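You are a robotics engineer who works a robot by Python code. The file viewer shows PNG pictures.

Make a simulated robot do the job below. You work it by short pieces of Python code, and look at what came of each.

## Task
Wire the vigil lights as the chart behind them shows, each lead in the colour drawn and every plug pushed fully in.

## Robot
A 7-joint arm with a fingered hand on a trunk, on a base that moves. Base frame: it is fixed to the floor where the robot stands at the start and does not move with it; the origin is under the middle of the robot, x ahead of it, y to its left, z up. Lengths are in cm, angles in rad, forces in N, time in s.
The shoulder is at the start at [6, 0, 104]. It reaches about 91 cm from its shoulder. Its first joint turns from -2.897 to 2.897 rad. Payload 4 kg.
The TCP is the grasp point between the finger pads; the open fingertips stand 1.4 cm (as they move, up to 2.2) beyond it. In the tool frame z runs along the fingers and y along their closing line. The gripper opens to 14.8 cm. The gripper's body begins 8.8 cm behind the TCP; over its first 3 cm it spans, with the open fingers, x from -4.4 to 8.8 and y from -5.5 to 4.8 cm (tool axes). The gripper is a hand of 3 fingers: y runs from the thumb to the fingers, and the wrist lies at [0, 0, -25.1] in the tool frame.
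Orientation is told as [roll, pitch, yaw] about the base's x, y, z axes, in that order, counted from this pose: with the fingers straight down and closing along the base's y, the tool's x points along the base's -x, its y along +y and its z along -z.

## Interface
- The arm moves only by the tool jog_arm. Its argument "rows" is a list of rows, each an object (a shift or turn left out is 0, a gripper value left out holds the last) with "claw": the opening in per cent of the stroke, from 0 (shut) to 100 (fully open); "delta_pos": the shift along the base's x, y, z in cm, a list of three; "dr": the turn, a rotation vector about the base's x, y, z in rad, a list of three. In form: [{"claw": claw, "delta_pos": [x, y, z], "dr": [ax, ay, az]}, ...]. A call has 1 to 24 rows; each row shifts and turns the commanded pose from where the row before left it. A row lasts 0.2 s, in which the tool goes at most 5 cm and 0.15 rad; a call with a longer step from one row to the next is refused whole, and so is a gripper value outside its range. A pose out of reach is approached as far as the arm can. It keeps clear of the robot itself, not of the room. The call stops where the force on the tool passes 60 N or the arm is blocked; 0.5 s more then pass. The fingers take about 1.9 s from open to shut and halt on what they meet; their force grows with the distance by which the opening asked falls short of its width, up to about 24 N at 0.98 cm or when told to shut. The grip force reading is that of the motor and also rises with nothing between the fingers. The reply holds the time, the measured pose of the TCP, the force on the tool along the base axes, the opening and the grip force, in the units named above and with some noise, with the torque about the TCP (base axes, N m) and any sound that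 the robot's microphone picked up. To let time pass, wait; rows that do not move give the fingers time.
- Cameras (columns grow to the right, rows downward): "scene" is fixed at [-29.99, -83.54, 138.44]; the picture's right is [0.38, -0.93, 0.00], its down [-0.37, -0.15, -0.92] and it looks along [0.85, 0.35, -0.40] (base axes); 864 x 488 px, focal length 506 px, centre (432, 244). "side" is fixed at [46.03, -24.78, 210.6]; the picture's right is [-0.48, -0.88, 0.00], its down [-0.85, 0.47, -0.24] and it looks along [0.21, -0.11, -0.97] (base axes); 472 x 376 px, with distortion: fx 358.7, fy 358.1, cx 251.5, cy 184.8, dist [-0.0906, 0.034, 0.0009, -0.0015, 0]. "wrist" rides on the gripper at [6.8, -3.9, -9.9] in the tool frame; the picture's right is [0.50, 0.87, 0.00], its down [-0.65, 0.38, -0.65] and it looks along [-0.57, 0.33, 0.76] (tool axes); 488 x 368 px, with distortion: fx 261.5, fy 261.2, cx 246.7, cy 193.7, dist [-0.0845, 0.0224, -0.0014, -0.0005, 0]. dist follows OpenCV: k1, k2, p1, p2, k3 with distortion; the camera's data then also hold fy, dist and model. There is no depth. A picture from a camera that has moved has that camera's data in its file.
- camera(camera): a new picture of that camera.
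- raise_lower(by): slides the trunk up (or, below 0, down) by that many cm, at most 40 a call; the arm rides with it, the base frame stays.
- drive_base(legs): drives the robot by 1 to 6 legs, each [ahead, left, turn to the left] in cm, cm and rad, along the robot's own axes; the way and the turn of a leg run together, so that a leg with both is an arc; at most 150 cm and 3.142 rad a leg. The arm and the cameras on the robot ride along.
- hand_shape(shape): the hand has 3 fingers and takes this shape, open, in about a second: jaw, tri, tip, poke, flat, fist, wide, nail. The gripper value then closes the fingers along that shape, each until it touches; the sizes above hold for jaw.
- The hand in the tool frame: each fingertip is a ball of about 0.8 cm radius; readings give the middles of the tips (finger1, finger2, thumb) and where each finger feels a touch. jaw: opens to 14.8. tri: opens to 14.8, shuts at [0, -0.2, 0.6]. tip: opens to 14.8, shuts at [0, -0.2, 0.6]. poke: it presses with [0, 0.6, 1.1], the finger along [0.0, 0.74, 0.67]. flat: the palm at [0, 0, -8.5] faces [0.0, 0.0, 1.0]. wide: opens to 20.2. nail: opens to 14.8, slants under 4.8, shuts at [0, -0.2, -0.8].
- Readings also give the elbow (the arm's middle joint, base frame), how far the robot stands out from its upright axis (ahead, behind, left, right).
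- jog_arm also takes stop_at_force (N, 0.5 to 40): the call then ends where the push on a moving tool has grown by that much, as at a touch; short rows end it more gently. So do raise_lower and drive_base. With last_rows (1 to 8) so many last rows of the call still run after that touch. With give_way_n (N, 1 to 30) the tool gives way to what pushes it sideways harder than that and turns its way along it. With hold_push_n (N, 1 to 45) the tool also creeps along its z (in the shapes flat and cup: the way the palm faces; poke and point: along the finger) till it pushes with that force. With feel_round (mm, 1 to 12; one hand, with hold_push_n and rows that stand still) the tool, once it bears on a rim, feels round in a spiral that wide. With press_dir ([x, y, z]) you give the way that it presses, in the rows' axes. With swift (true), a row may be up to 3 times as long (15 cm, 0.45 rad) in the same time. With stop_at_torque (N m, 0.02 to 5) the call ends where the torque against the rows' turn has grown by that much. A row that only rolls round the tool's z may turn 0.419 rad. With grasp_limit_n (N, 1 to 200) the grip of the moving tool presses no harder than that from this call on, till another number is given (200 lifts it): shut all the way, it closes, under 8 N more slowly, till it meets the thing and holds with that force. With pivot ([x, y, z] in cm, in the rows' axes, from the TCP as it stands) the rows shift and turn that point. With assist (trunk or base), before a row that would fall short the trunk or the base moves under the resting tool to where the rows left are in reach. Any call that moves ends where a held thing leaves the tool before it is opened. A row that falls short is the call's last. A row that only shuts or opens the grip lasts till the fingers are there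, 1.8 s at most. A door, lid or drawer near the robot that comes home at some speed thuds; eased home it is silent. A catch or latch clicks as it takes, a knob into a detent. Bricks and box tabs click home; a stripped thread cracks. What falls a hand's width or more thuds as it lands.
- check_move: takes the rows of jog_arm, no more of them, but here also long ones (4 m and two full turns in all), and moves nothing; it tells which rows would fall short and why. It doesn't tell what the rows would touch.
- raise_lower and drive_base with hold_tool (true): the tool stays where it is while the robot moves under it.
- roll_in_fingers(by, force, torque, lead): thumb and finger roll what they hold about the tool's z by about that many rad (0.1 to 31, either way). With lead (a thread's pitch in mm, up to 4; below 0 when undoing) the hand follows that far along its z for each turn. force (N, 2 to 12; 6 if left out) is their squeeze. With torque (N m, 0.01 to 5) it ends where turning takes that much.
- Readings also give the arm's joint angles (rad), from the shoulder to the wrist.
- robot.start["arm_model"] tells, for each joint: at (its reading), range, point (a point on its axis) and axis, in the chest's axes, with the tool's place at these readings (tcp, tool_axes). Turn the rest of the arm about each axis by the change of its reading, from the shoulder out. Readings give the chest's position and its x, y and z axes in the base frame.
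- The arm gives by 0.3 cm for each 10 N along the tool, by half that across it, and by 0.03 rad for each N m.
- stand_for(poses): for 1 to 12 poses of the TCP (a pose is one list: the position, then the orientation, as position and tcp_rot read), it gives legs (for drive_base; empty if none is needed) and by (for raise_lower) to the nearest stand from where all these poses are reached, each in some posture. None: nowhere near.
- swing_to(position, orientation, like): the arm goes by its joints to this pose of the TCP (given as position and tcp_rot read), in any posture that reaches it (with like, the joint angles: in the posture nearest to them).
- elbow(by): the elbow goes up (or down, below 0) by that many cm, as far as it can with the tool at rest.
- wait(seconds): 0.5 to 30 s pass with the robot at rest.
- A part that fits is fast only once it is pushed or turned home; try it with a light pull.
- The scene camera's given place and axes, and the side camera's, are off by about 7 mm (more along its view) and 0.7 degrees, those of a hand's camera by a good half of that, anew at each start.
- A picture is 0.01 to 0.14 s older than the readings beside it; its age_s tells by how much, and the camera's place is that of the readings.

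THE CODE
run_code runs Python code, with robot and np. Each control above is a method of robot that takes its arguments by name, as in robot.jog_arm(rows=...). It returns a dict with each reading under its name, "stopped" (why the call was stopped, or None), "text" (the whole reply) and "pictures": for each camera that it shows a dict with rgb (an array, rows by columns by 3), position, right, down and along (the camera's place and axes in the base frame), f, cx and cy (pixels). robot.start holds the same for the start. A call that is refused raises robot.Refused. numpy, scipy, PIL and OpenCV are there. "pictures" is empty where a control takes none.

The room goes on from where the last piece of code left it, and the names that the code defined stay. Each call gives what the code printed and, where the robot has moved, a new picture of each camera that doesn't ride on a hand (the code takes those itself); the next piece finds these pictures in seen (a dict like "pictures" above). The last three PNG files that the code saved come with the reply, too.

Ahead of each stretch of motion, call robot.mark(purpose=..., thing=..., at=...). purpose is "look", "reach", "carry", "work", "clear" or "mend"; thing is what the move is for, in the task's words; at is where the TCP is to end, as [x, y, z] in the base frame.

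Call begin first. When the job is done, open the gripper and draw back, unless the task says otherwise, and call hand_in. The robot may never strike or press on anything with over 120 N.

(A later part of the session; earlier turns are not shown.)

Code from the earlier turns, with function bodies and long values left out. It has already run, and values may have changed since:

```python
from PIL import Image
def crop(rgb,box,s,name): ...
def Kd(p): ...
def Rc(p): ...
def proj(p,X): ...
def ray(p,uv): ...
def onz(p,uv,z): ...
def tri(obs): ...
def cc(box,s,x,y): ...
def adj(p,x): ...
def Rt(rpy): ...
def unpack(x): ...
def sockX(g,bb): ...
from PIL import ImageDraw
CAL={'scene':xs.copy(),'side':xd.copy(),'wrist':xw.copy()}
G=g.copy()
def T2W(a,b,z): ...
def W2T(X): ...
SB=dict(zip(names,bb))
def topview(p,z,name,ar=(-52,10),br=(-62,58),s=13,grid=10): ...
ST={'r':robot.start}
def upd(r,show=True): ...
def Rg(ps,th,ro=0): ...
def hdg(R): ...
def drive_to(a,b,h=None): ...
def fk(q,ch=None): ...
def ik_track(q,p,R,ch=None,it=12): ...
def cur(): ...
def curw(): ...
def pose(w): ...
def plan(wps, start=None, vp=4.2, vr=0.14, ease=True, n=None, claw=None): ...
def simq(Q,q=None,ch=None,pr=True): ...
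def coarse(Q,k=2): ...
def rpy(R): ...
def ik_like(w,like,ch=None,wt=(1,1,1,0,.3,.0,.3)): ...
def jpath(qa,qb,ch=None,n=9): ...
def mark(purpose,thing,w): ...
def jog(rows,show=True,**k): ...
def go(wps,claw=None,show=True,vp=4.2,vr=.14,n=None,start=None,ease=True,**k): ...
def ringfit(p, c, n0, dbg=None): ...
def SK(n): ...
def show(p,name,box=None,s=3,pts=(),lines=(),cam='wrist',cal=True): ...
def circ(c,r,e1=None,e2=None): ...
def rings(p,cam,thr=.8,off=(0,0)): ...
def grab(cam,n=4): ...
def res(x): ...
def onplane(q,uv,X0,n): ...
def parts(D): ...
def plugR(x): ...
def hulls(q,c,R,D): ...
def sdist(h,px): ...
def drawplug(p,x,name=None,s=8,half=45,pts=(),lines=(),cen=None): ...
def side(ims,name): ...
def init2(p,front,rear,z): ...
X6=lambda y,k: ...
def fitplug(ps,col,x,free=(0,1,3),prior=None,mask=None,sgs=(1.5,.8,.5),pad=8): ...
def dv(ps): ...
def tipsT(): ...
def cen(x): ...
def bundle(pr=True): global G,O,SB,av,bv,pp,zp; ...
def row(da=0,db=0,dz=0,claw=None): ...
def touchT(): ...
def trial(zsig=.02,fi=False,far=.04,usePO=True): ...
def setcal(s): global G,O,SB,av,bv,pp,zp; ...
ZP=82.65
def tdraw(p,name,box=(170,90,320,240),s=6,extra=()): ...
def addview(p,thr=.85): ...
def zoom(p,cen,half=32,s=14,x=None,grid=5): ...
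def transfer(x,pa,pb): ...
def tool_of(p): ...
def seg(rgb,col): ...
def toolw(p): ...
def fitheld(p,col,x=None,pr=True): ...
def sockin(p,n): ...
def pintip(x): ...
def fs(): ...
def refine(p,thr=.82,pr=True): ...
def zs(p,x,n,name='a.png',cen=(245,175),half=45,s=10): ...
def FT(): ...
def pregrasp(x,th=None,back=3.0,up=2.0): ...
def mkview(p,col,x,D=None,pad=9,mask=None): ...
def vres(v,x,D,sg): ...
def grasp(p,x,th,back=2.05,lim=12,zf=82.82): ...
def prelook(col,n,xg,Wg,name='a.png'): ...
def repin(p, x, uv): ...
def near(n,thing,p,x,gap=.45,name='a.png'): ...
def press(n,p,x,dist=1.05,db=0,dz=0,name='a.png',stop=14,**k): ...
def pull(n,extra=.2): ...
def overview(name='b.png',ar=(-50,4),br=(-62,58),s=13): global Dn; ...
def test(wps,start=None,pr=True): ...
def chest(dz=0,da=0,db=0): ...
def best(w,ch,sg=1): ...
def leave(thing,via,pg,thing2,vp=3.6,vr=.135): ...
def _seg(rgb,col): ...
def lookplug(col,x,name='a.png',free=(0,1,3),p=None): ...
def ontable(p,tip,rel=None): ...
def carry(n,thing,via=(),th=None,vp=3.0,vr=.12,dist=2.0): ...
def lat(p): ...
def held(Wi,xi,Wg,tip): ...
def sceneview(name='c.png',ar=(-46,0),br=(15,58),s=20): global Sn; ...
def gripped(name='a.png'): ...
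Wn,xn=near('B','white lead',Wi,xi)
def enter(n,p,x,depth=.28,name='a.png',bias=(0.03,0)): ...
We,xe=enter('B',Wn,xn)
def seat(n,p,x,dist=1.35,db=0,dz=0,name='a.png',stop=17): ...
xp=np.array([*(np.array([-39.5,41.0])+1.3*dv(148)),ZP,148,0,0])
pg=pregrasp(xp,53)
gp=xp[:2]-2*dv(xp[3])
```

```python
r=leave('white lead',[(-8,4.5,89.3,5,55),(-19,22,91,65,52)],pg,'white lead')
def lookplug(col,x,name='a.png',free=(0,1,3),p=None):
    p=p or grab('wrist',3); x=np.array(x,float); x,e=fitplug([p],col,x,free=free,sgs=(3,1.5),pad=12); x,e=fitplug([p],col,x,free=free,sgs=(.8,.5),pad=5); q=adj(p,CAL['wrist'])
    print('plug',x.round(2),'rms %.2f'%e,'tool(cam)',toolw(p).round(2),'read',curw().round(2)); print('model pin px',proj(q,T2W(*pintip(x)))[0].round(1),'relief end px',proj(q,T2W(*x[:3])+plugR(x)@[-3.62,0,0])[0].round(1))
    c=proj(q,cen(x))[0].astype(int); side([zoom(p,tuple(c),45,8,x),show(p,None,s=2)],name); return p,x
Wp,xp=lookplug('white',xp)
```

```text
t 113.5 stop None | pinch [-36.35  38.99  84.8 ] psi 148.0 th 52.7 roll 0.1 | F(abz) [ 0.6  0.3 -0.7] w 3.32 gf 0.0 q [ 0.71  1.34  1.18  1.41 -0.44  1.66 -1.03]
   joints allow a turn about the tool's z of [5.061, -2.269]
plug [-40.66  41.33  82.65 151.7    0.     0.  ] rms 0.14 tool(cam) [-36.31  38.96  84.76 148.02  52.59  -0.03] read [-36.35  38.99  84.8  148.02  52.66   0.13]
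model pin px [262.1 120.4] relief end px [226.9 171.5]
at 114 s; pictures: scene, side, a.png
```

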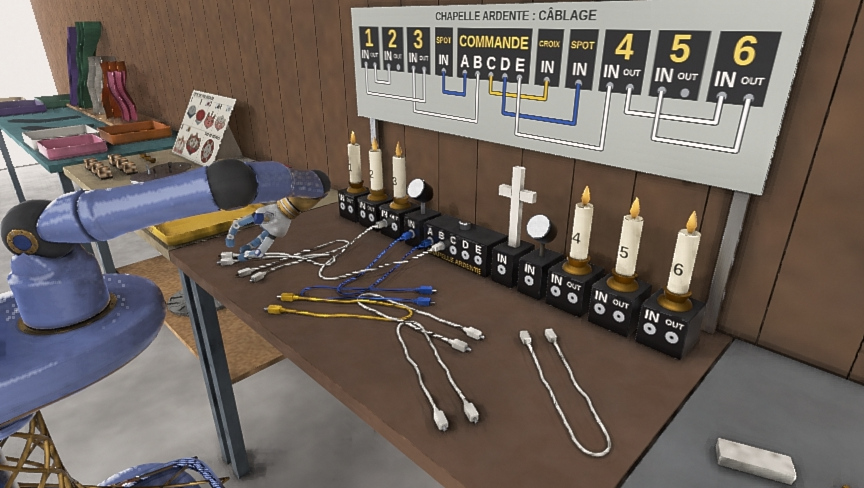

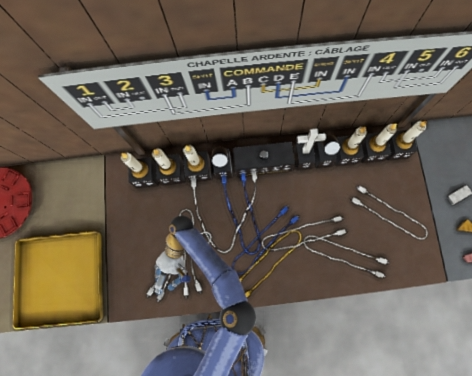

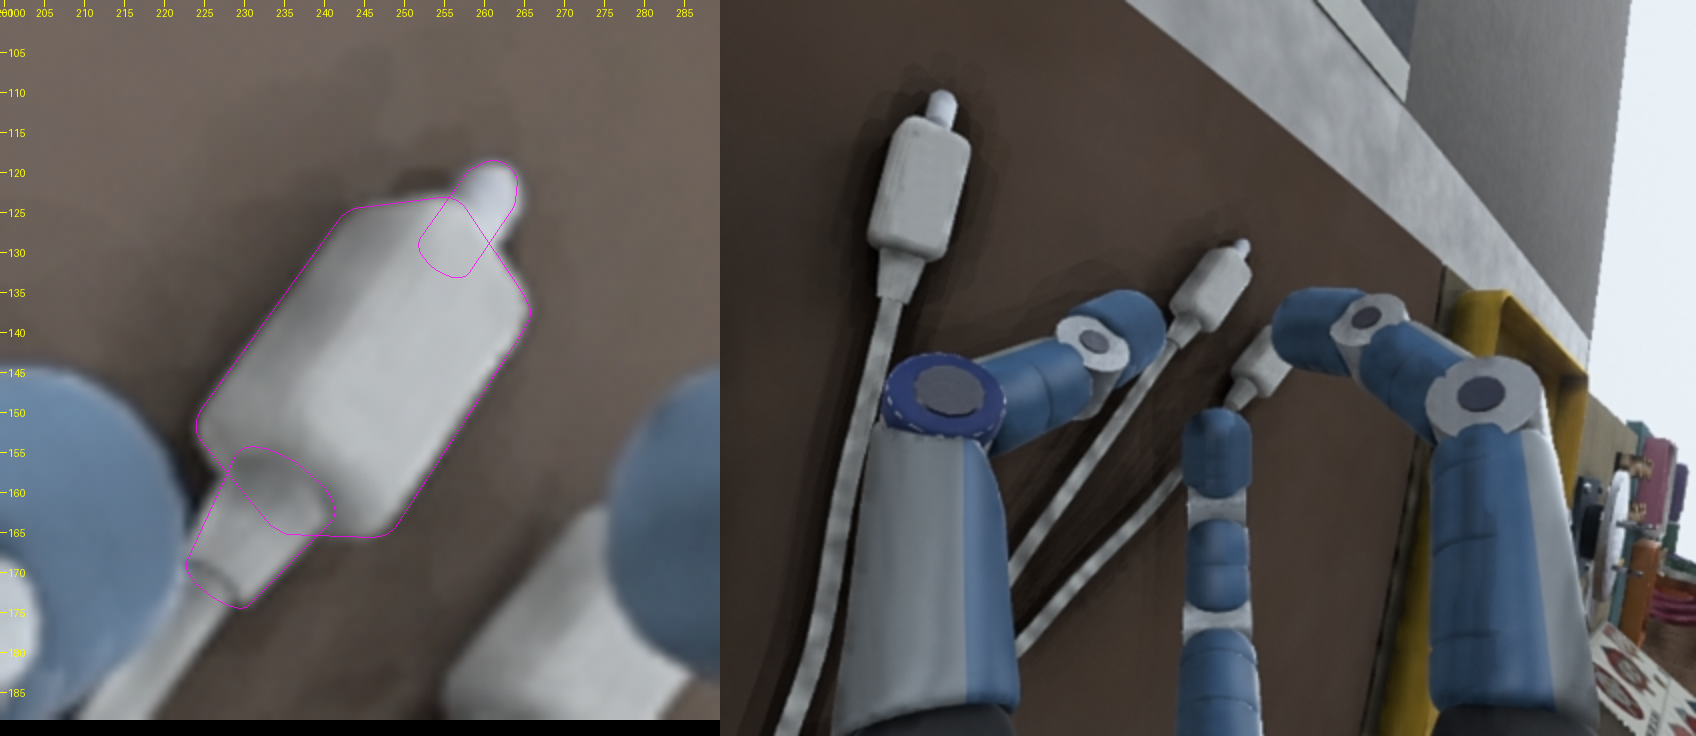

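```python
xo,e=fitplug([Wp],'white',[*(np.array([-37.9,44.2])+1.3*dv(140)),ZP,140,0,0],sgs=(2,1,.5),pad=5); gp=xp[:2]-2.05*dv(xp[3]); print(xo,e)
for s in (0,-2.6,-3.6): v=xo[:2]+s*dv(xo[3])-gp; print('along %.1f left %.1f'%(v@dv(xp[3]),v@dv(xp[3]+90)))
xw2a,e=fitplug([Wp],'white',[-40.4,32,ZP,180,0,0],sgs=(4,2,1,.5),pad=10); print(xw2a,e)
r=grasp(Wp,xp,53,zf=82.78)
Wg=gripped()
```

```text
[-38.907  44.833  82.65  144.175   0.      0.   ] 0.13260292374979887
along 2.2 left -3.9
along -0.4 left -3.6
along -1.4 left -3.4
[-40.408  31.96   82.65  178.966   0.      0.   ] 0.10218613941930521
t 116.0 stop None | pinch [-38.88  40.52  83.06] psi 151.9 th 53.1 roll 0.0 | F(abz) [ 0.4 -1.   1.7] w 1.37 gf 11.7 q [ 0.7   1.36  1.18  1.51 -0.47  1.62 -1.02]
   mean force [0.51, 0.12, 2.36]
   touch [[-0.07, 0.52, 1.01], [-0.73, 0.52, 0.5], [-0.19, -0.95, 0.46]]
   joints allow a turn about the tool's z of [5.236, -2.269]
   t 116.0 w 1.37 gf 11.7 r [0.51 1.35 1.26] z [0.01 0.51 0.53] tipz [84.36 83.32 83.08] touch [[-39.4, 41.35, 83.51], [-38.59, 41.29, 83.36], [-39.14, 39.84, 83.17]] mF [0.51, 0.12, 2.36]
[0.4 0.3 2.4]
model pin px [262.7 151.8] relief end px [219.2 211.9]
at 116 s; pictures: scene, side, a.png
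```

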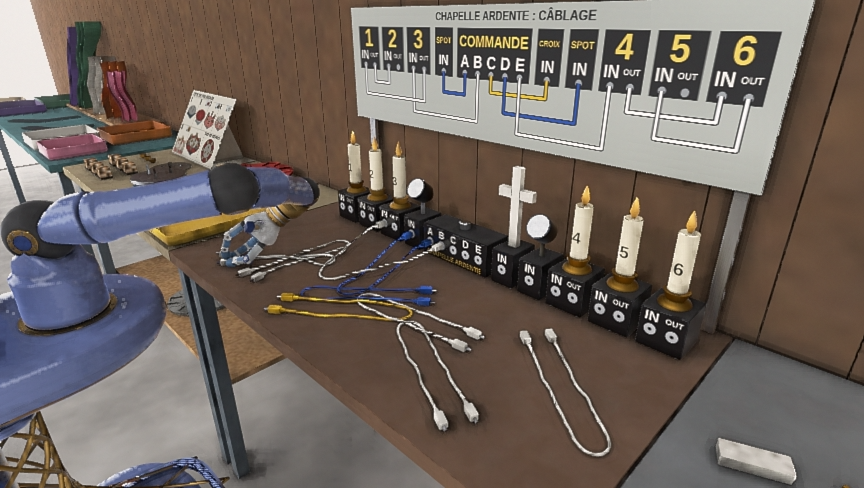

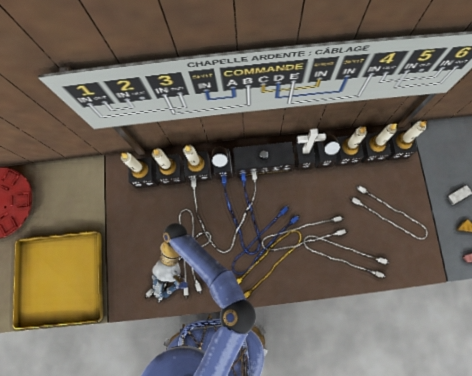

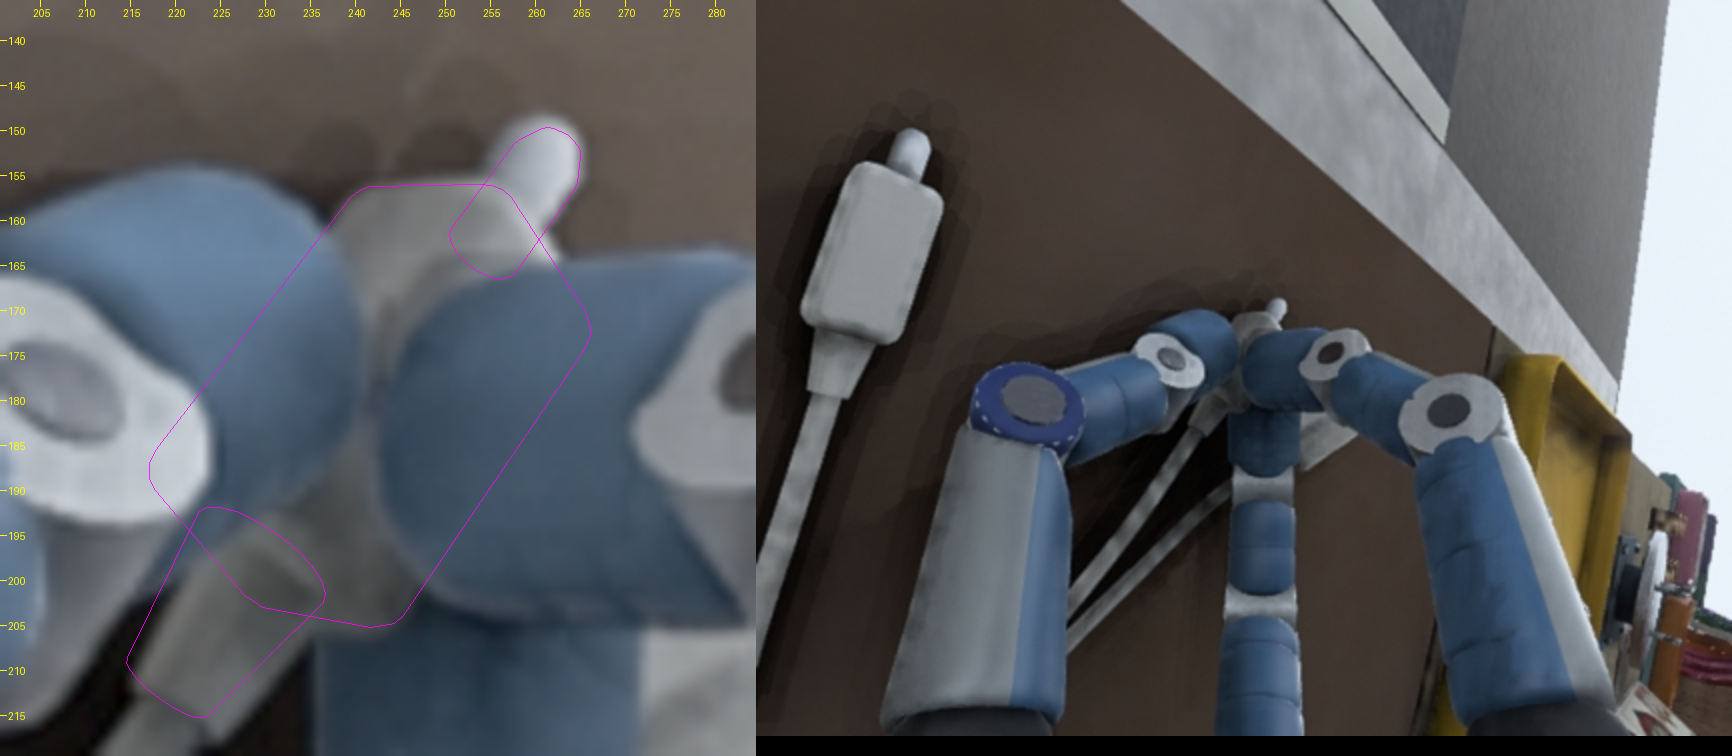

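```python
print(toolw(Wg))
def lower(dz=-.28):
    r=jog([row(claw=14.5),row(dz=dz*.6),row(dz=dz*.4,claw=6),row(),row(),row(),row()],grasp_limit_n=12); fs(); print(FT())
lower(); Wg=gripped(); print(toolw(Wg))
```

```text
[-38.774  40.295  83.015 151.854  53.026   0.046]
t 118.1 stop None | pinch [-39.01  40.39  82.91] psi 151.9 th 53.1 roll 0.0 | F(abz) [ 1.4 -1.3  6.8] w 1.29 gf 10.5 q [ 0.7   1.36  1.18  1.51 -0.48  1.62 -1.03]
   mean force [0.23, -1.63, 7.35]
   touch [[0.35, 0.44, 1.22], [-0.83, 0.62, 0.52], [-0.36, -0.78, 0.56]]
   joints allow a turn about the tool's z of [5.236, -2.269]
   t 118.1 w 1.29 gf 10.5 r [0.82 1.44 1.19] z [0.26 0.59 0.49] tipz [84.31 83.15 83.04] touch [[-39.98, 41.14, 83.5], [-38.65, 41.28, 83.17], [-39.2, 39.93, 82.91]] mF [0.23, -1.63, 7.35]
[ 0.8 -1.4  7.4]
model pin px [265.  151.7] relief end px [221.4 212.4]
[-38.915  40.398  82.827 151.831  53.013  -0.066]
at 118 s; pictures: scene, side, a.png
```

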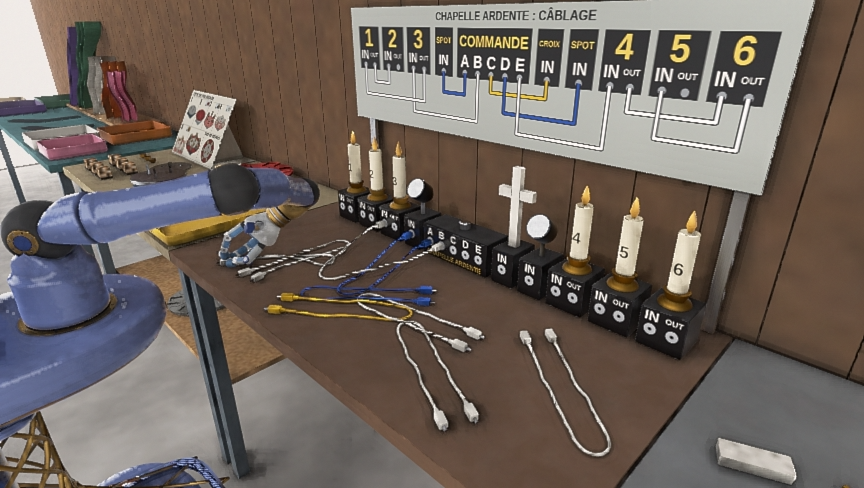

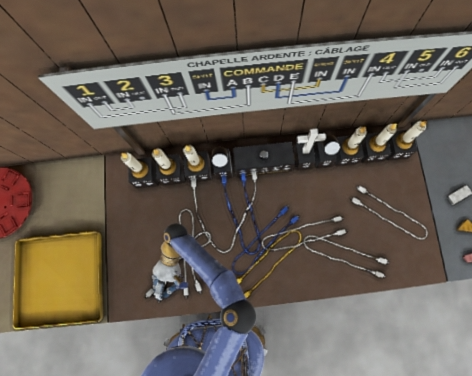

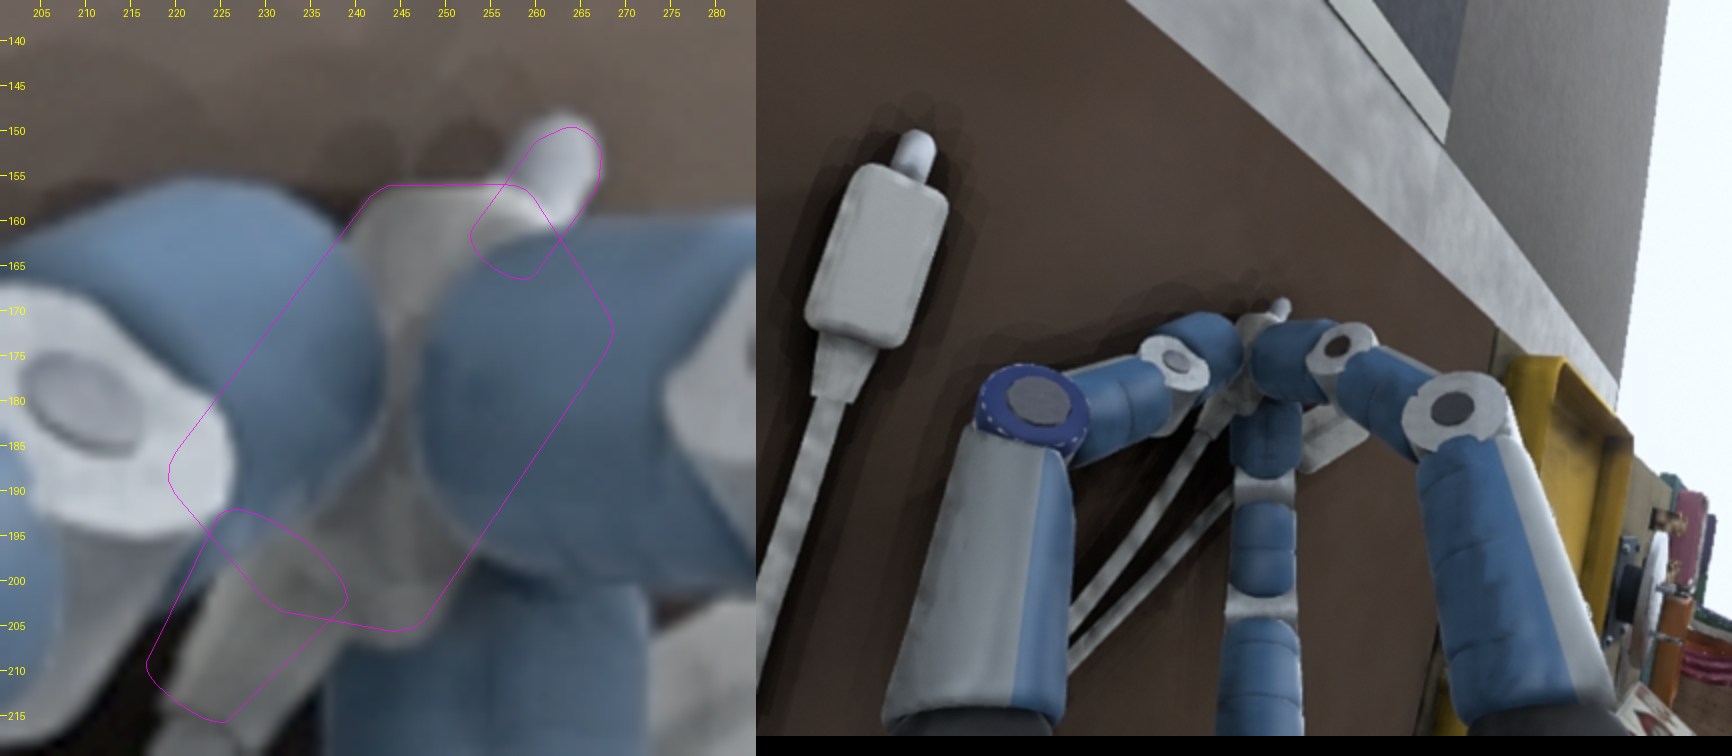

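```python
xg=ontable(Wg,(264.7,150.2),(222.7,215.3)); w=curw()
r=carry('3O','white lead',via=[(w[0]+.5,w[1],86.5,146,53),(-25,37,89.5,72,53),(-11,24,88.5,14,53)],vr=.13)
if not r['stopped']: Wi,xi=prelook('white','3O',xg,Wg)
overview(br=(-20,58),s=16)
```

```text
pin from pinch: along 3.22 left 0.06 down 0.22 yaw 3.2
t 124.3 stop None | pinch [-5.09 22.25 86.19] psi 0.1 th 53.1 roll 0.1 | F(abz) [-0.3 -0.  -0.2] w 1.08 gf 3.2 q [ 0.64  0.9   0.61  1.66  0.47 -0.25  0.1 ]
   mean force [-0.16, -0.24, -0.25]
   touch [None, [-0.77, 0.52, 0.59], [-0.32, -0.8, 0.6]]
   joints allow a turn about the tool's z of [4.538, -6.283]
   t 124.3 w 1.08 gf 3.2 r [0.84 1.47 1.39] z [0.38 0.56 0.57] tipz [87.53 86.35 86.2 ] touch [None, [-4.94, 21.42, 86.41], [-5.09, 22.79, 86.19]] mF [-0.16, -0.24, -0.25]
refine ['3O'] [-0.05 -0.02 -0.04] res 0.09
as gripped [-2.86 22.15 86.04  3.24  0.1   0.04] pin [-1.86 22.2  86.04] socket 22.01 85.95 pin px [264.7 150.2]
at 125 s; pictures: scene, side, a.png, b.png
```

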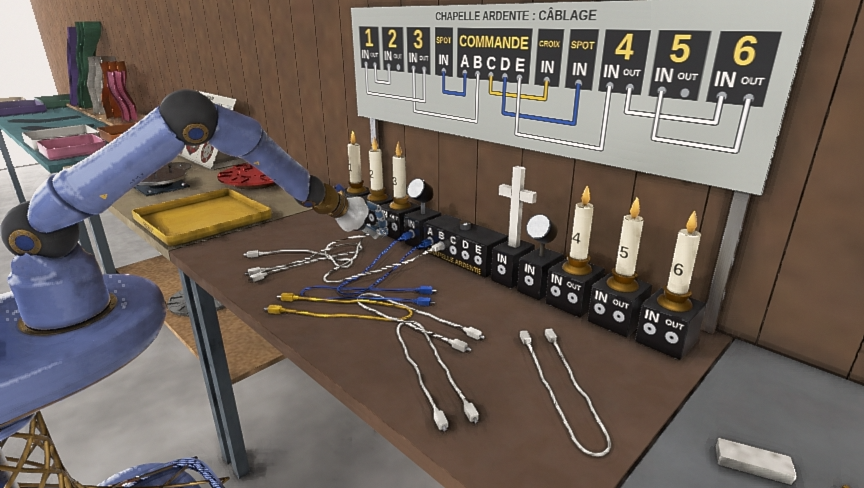

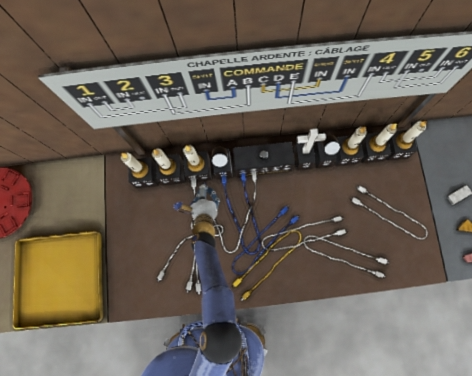

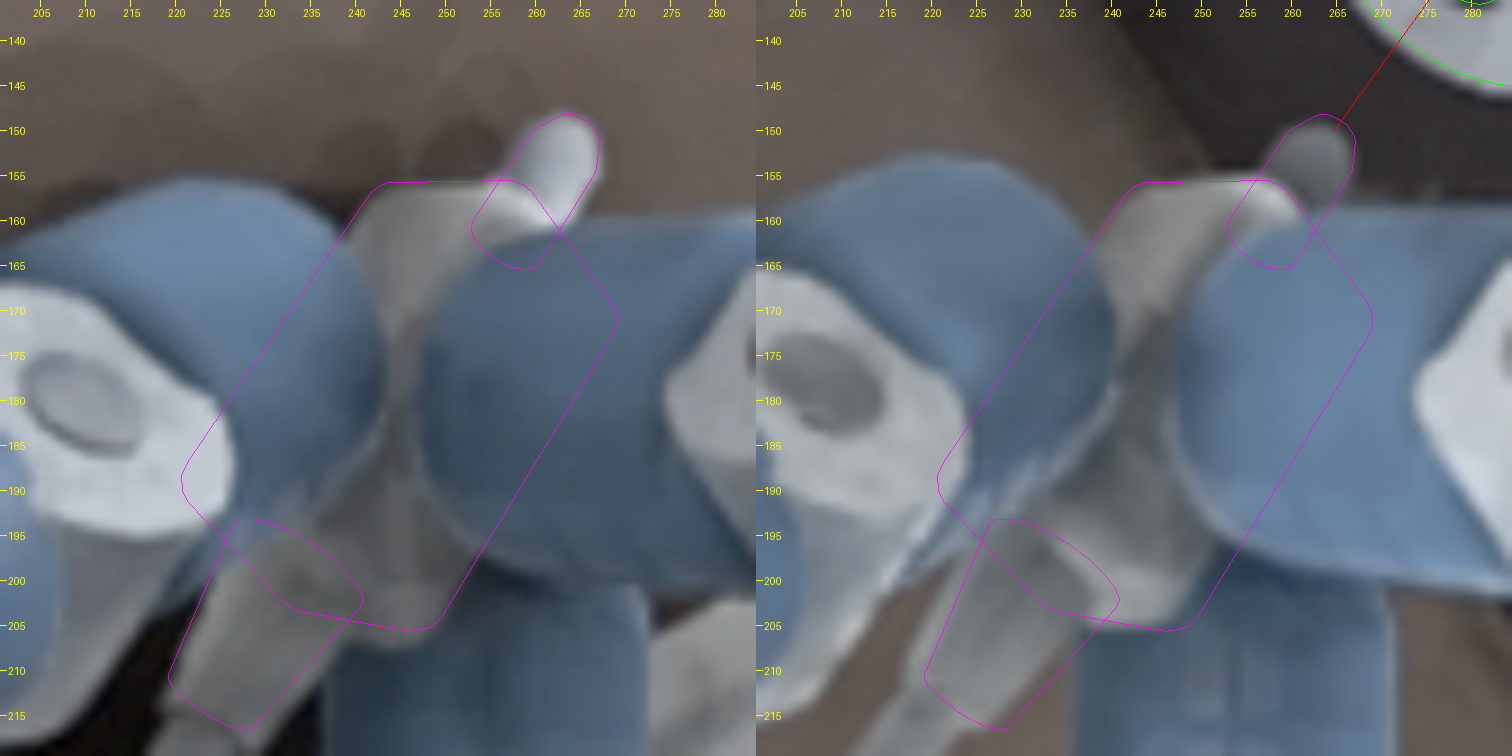

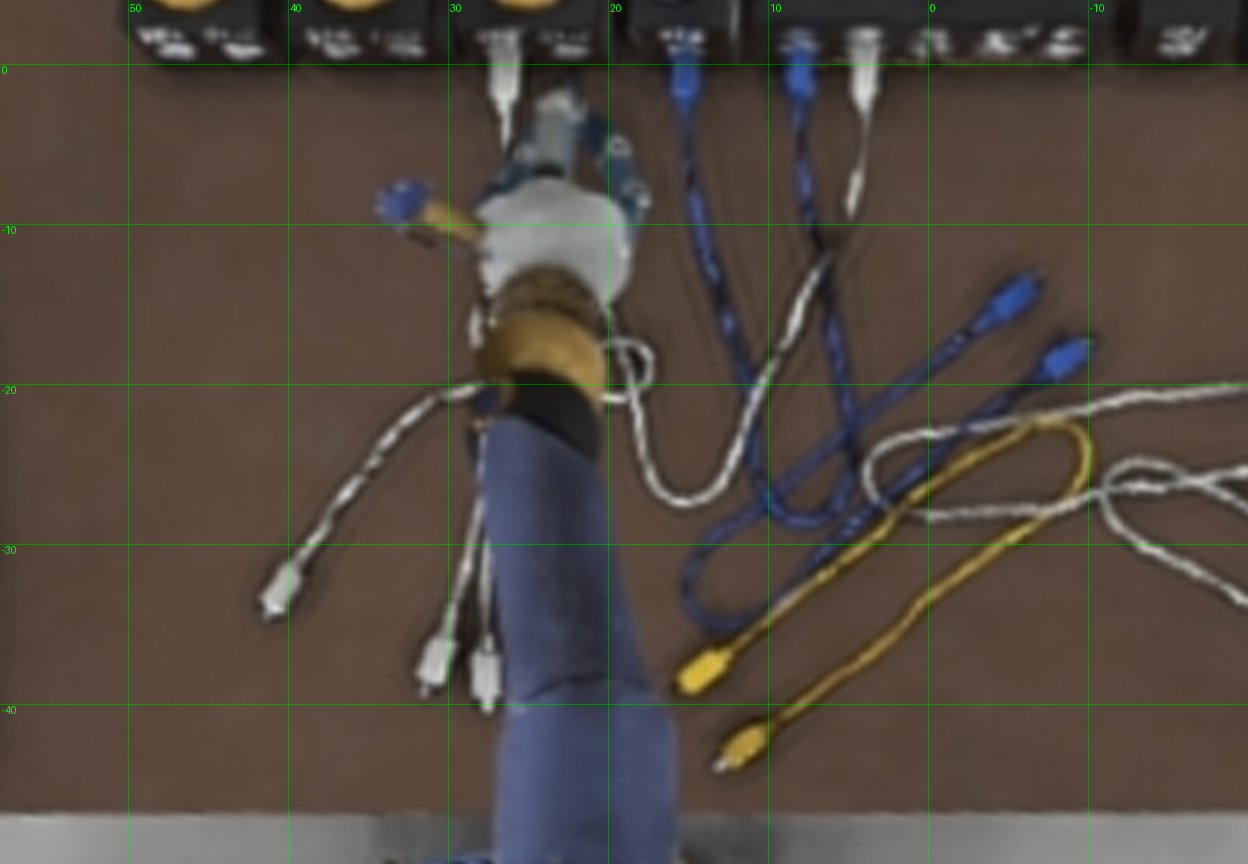

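```python
def near(n,thing,p,x,gap=.5,name='a.png',claw=None):
    pt=pintip(x); d=np.array([-gap,SB[n],G[3]])-pt; print('shift',d.round(2)); w=curw(); mark('work',thing,(-2.0,w[1]+d[1],w[2]+d[2],0,w[4]))
    jog([row(d[0]*.35,d[1]*.6,d[2]*.6,claw),row(d[0]*.4,d[1]*.4,d[2]*.4),row(d[0]*.25),row()]+([row(),row()] if claw is not None else [])); fs()
    p2=refine(grab('wrist',2),.8); x2=transfer(x,p,p2); print('pin',pintip(x2).round(2),'socket',round(SB[n],2),round(G[3],2),'pin px',proj(adj(p2,CAL['wrist']),T2W(*pintip(x2)))[0].round(1))
    side([zoom(p,(248,175),42,9,x),zs(p2,x2,n,None,(248,175),42,9)],name); return p2,x2
xi=held(Wi,xi,Wg,(264.3,151.2))
Wn,xn=near('3O','white lead',Wi,xi,gap=.6,claw=3.5)
```

```text
side shift 0.08 pin [-2.02 22.26 86.15] from pinch [ 3.07  0.12 -0.1 ] lat -0.12
shift [ 1.42 -0.25 -0.2 ]
t 125.9 stop None | pinch [-3.71 21.8  86.03] psi 0.1 th 53.1 roll 0.1 | F(abz) [0.6 0.3 0.5] w 1.05 gf 8.8 q [ 0.6   0.92  0.57  1.6   0.48 -0.21  0.09]
   mean force [0.22, 0.35, 0.14]
   touch [[0.0, 0.27, 1.05], [-0.77, 0.5, 0.59], [-0.21, -0.79, 0.5]]
   joints allow a turn about the tool's z of [4.538, -6.283]
   t 125.9 w 1.05 gf 8.8 r [0.54 1.39 1.24] z [0.31 0.6  0.62] tipz [87.17 86.28 86.09] touch [[-2.86, 21.56, 86.41], [-3.56, 20.98, 86.24], [-3.73, 22.38, 86.17]] mF [0.22, 0.35, 0.14]
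refine ['3O'] [-0.03  0.04 -0.06] res 0.10
pin [-0.67 22.01 85.91] socket 22.01 85.95 pin px [264.3 151.2]
at 126 s; pictures: scene, side, a.png
```

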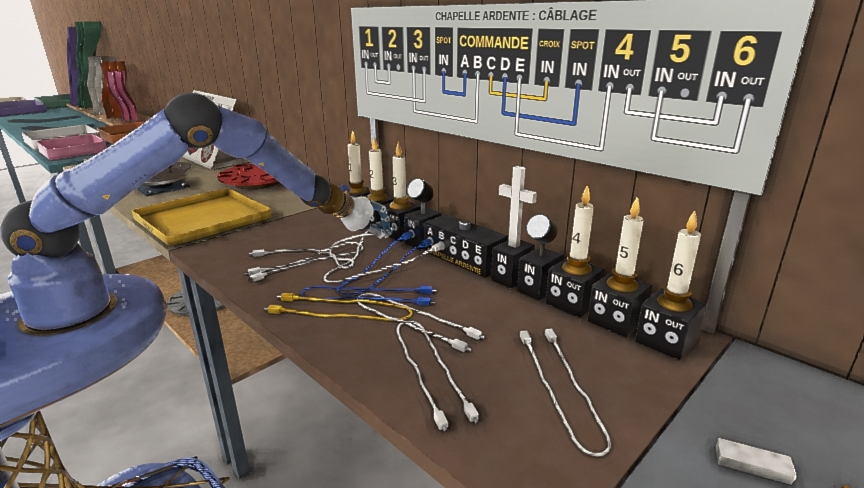

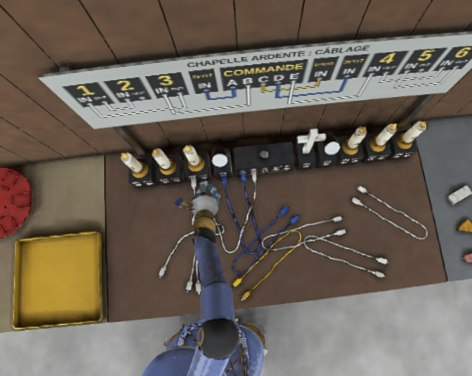

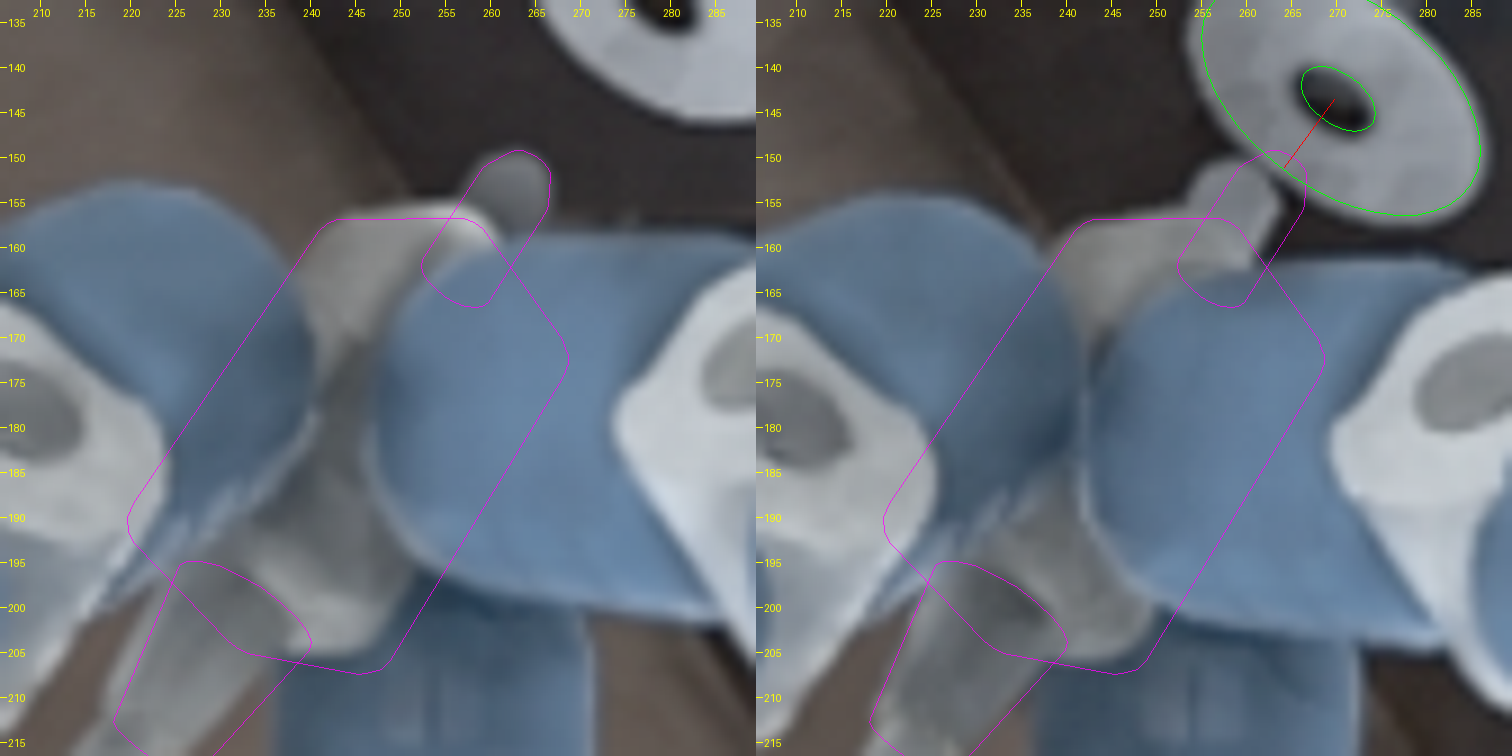

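```python
xn=held(Wn,xn,Wi,(260.7,152.2))
We,xe=enter('3O',Wn,xn)
```

```text
side shift -0.00 pin [-0.75 22.01 85.67] from pinch [ 2.99  0.11 -0.35] lat -0.12
shift [0.75 0.03 0.27]
t 127.9 stop None | pinch [-3.17 21.81 86.22] psi 0.1 th 53.1 roll 0.2 | F(abz) [-6.1 -0.3  2.8] w 1.1 gf 11.6 q [ 0.57  0.92  0.55  1.56  0.5  -0.18  0.09]
   mean force [-5.85, 3.45, 2.37]
   touch [[-0.12, 0.26, 0.95], [-0.78, 0.57, 0.48], [-0.25, -0.82, 0.49]]
   joints allow a turn about the tool's z of [4.538, -6.283]
   t 127.9 w 1.1 gf 11.6 r [0.4  1.45 1.34] z [0.23 0.62 0.53] tipz [87.29 86.33 86.28] touch [[-2.46, 21.52, 86.57], [-3.09, 20.92, 86.52], [-3.23, 22.39, 86.33]] mF [-5.85, 3.45, 2.37]
F [-6.7  0.9  2.4]
pin [-0.15 22.   85.97]
at 128 s; pictures: scene, side, a.png
```

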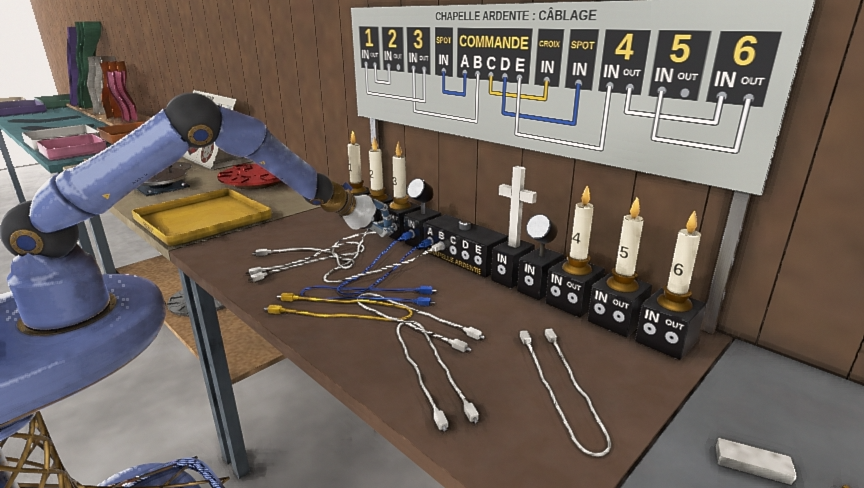

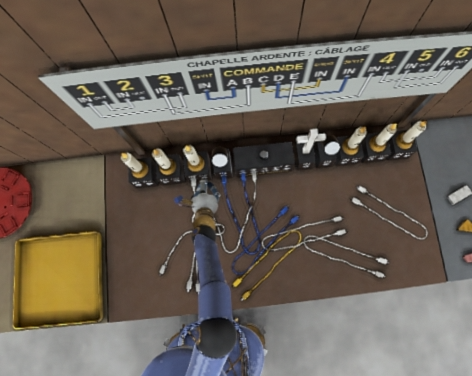

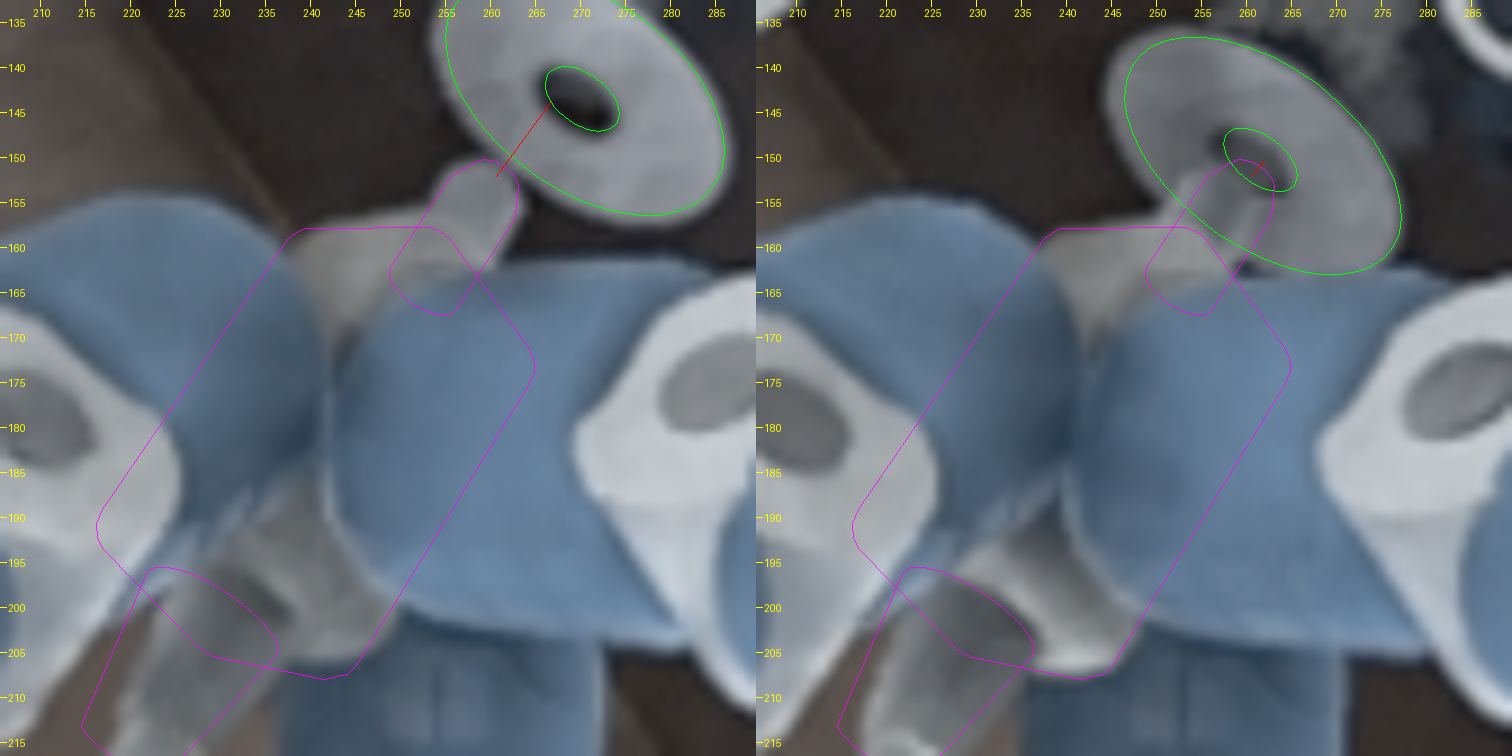

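```python
import inspect
p=grab('wrist',4); p=refine(p); x=transfer(xe,We,p); print(x.round(2),pintip(x).round(2)); 
side([zs(p,x,'3O',None,(250,165),25,16),show(p,None,s=2)],'a.png')
```

```text
[-1.15 21.94 85.97  3.36  0.16  0.13] [-0.15 22.   85.97]
at 128 s; pictures: a.png
```

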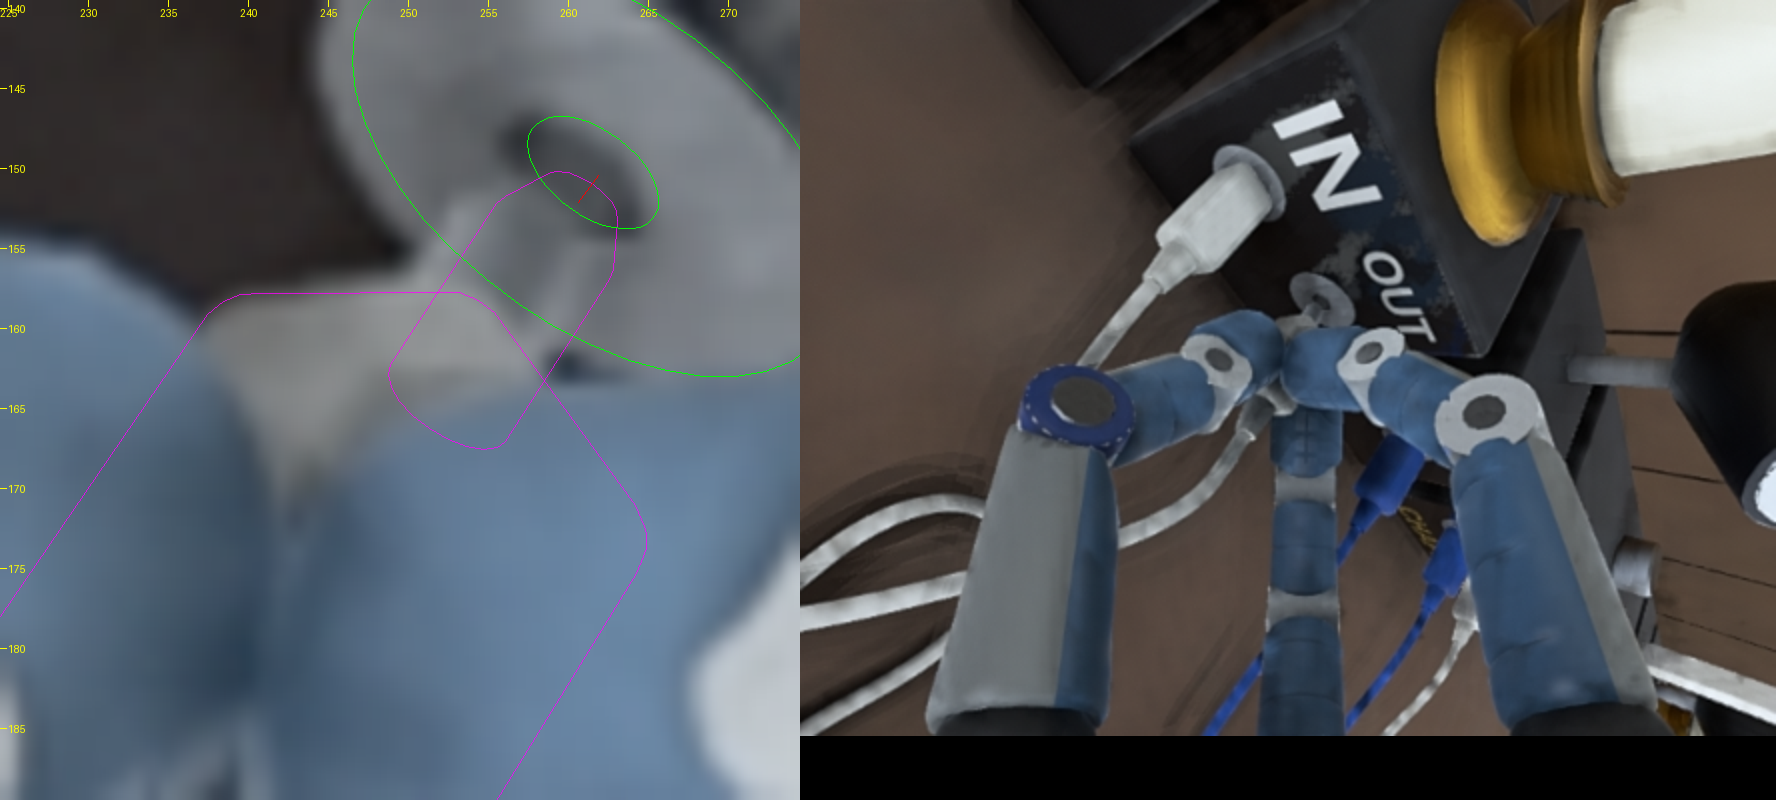

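```python
p8=grab('wrist',10)
def enh(p,cen,half=16,s=26,lo=None,hi=None):
    box=(cen[0]-half,cen[1]-half,cen[0]+half,cen[1]+half); g=p['rgb'].astype(float)[box[1]:box[3],box[0]:box[2]]
    lo=g.min() if lo is None else lo; hi=g.max() if hi is None else hi
    im=Image.fromarray(np.clip((g-lo)/(hi-lo)*255,0,255).astype('u1')).resize((2*half*s,2*half*s),Image.BICUBIC); dr=ImageDraw.Draw(im)
    for u in range(-(-box[0]//5)*5,box[2],5): dr.line([((u-box[0]+.5)*s,0),((u-box[0]+.5)*s,6)],fill='yellow'); dr.text(((u-box[0]+.5)*s-8,7),str(u),fill='yellow')
    for v in range(-(-box[1]//5)*5,box[3],5): dr.line([(0,(v-box[1]+.5)*s),(6,(v-box[1]+.5)*s)],fill='yellow'); dr.text((8,(v-box[1]+.5)*s-5),str(v),fill='yellow')
    return im
side([enh(p8,(257,154)),enh(Wn,(257,154))],'a.png')
q=adj(p8,CAL['wrist'])
c0=proj(q,T2W(0,22,85.95))[0]
print(c0,[ (proj(q,T2W(*(np.array([0,22,85.95])+.1*e)))[0]-c0).round(2) for e in np.eye(3)])
print(ST['r']['text'])
```

```text
[261.722 150.509] [array([ 0.83, -1.13]), array([-0.78, -1.26]), array([ 1.24, -0.04])]
clock: 127.9
position: [81.27, -24.29, 87.12]
tcp_rot: [0.585, 0.767, -2.773]
contact_force: [-5.7, 2.1, 2.8]
mean force: [-5.85, 3.45, 2.37]
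torque: [0.01, 0.05, 0.01]
width: 1.1
grasp_force: 11.6
shape: jaw
fingertips: [[0.38, 0.12, 0.23], [-1.13, 0.91, 0.62], [0.01, -1.34, 0.53]]
touch: [[-0.12, 0.26, 0.95], [-0.78, 0.57, 0.48], [-0.25, -0.82, 0.49]]
joint angles: [0.574, 0.922, 0.545, 1.56, 0.503, -0.185, 0.086]
elbow: [37.75, -9.95, 121.85]
joints allow a turn about the tool's z of: [4.538, -6.283]
trunk travel left (down, up): [-47.5, 11.5]
robot x, y, heading: [14.4, 14.83, -0.389]
stands out: [78.6, 33.2, 32.1, 27.0]
chest position: [14.35, 14.92, 104.07]
chest axes: [[0.9245, -0.3813, 0.0007], [0.3813, 0.9245, -0.0001], [-0.0006, 0.0003, 1.0]]
at 128 s; pictures: a.png
```

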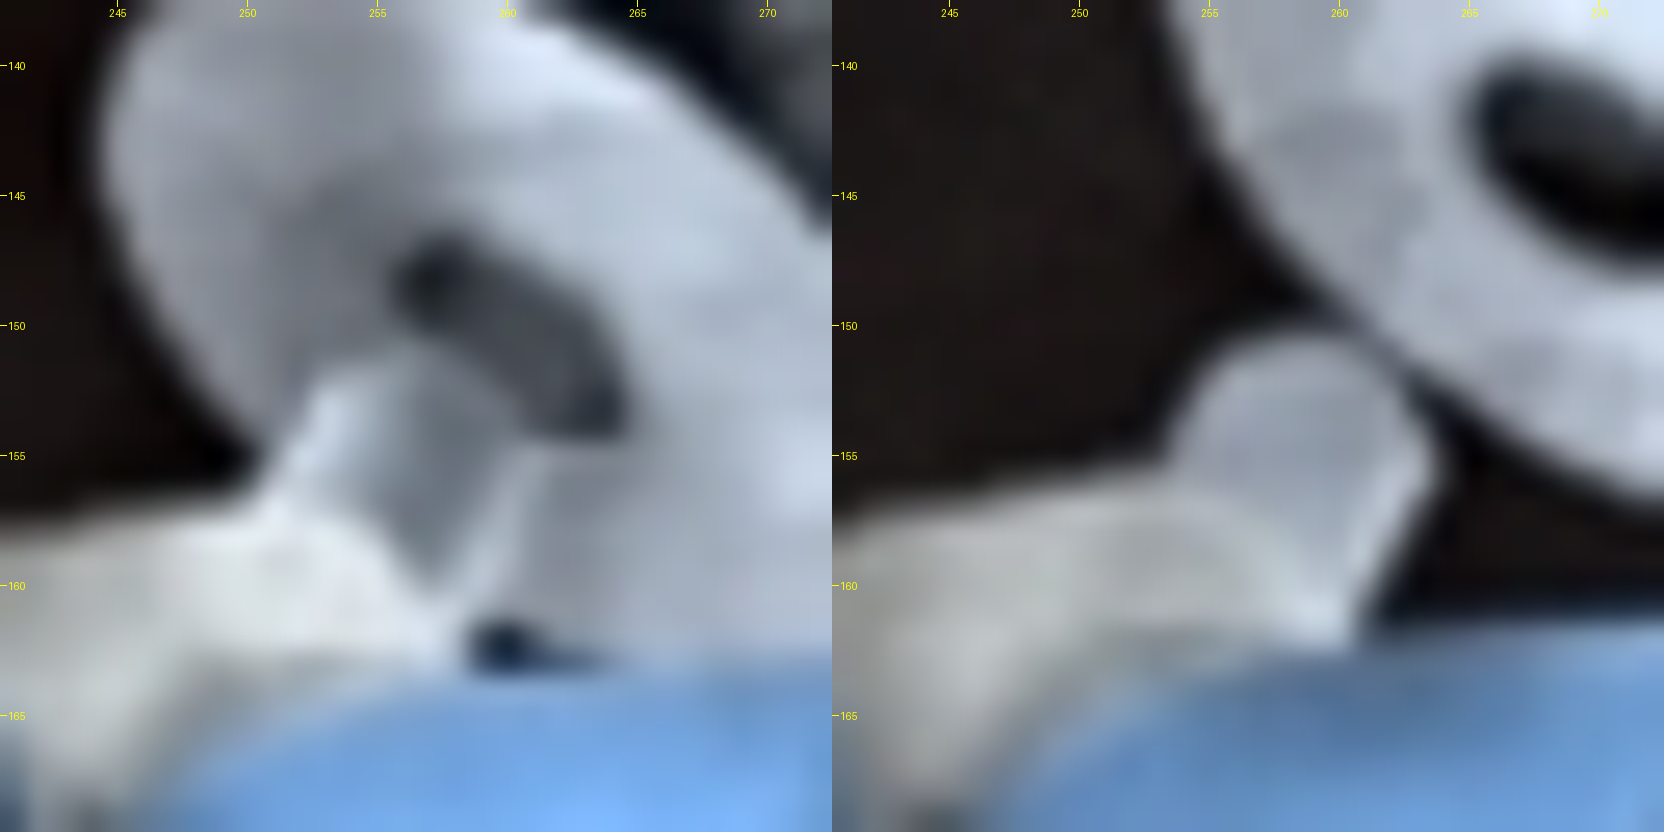

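```python
w=curw(); mark('work','white lead into 3 OUT',(w[0]+1.2,w[1]+.13,w[2]+.17,0,53))
jog([row(-.2,0.0,0.02),row(-.16,.13,.15),row(),row(),row()]); fs(); print(FT())
p9=grab('wrist',6)
side([enh(p8,(257,154)),enh(p9,(257,154))],'a.png'); print(toolw(p8).round(2),toolw(p9).round(2))
```

```text
t 129.0 stop None | pinch [-3.06 21.96 86.35] psi 0.0 th 53.1 roll 0.1 | F(abz) [-1.4  0.5  0.2] w 0.98 gf 8.2 q [ 0.58  0.92  0.55  1.57  0.5  -0.19  0.09]
   mean force [-1.06, 0.63, -0.24]
   touch [[-0.07, 0.24, 0.8], [-0.82, 0.43, 0.54], [-0.23, -0.74, 0.61]]
   joints allow a turn about the tool's z of [4.538, -6.283]
   t 129.0 w 0.98 gf 8.2 r [0.39 1.45 1.37] z [0.29 0.62 0.52] tipz [87.39 86.46 86.38] touch [[-2.46, 21.72, 86.82], [-3.0, 21.18, 86.53], [-2.99, 22.49, 86.43]] mF [-1.06, 0.63, -0.24]
[-1.2  0.2 -0.2]
[-3.15 21.88 86.32  0.14 53.16  0.07] [-2.99 21.87 86.38  0.19 53.1   0.03]
at 129 s; pictures: scene, side, a.png
```

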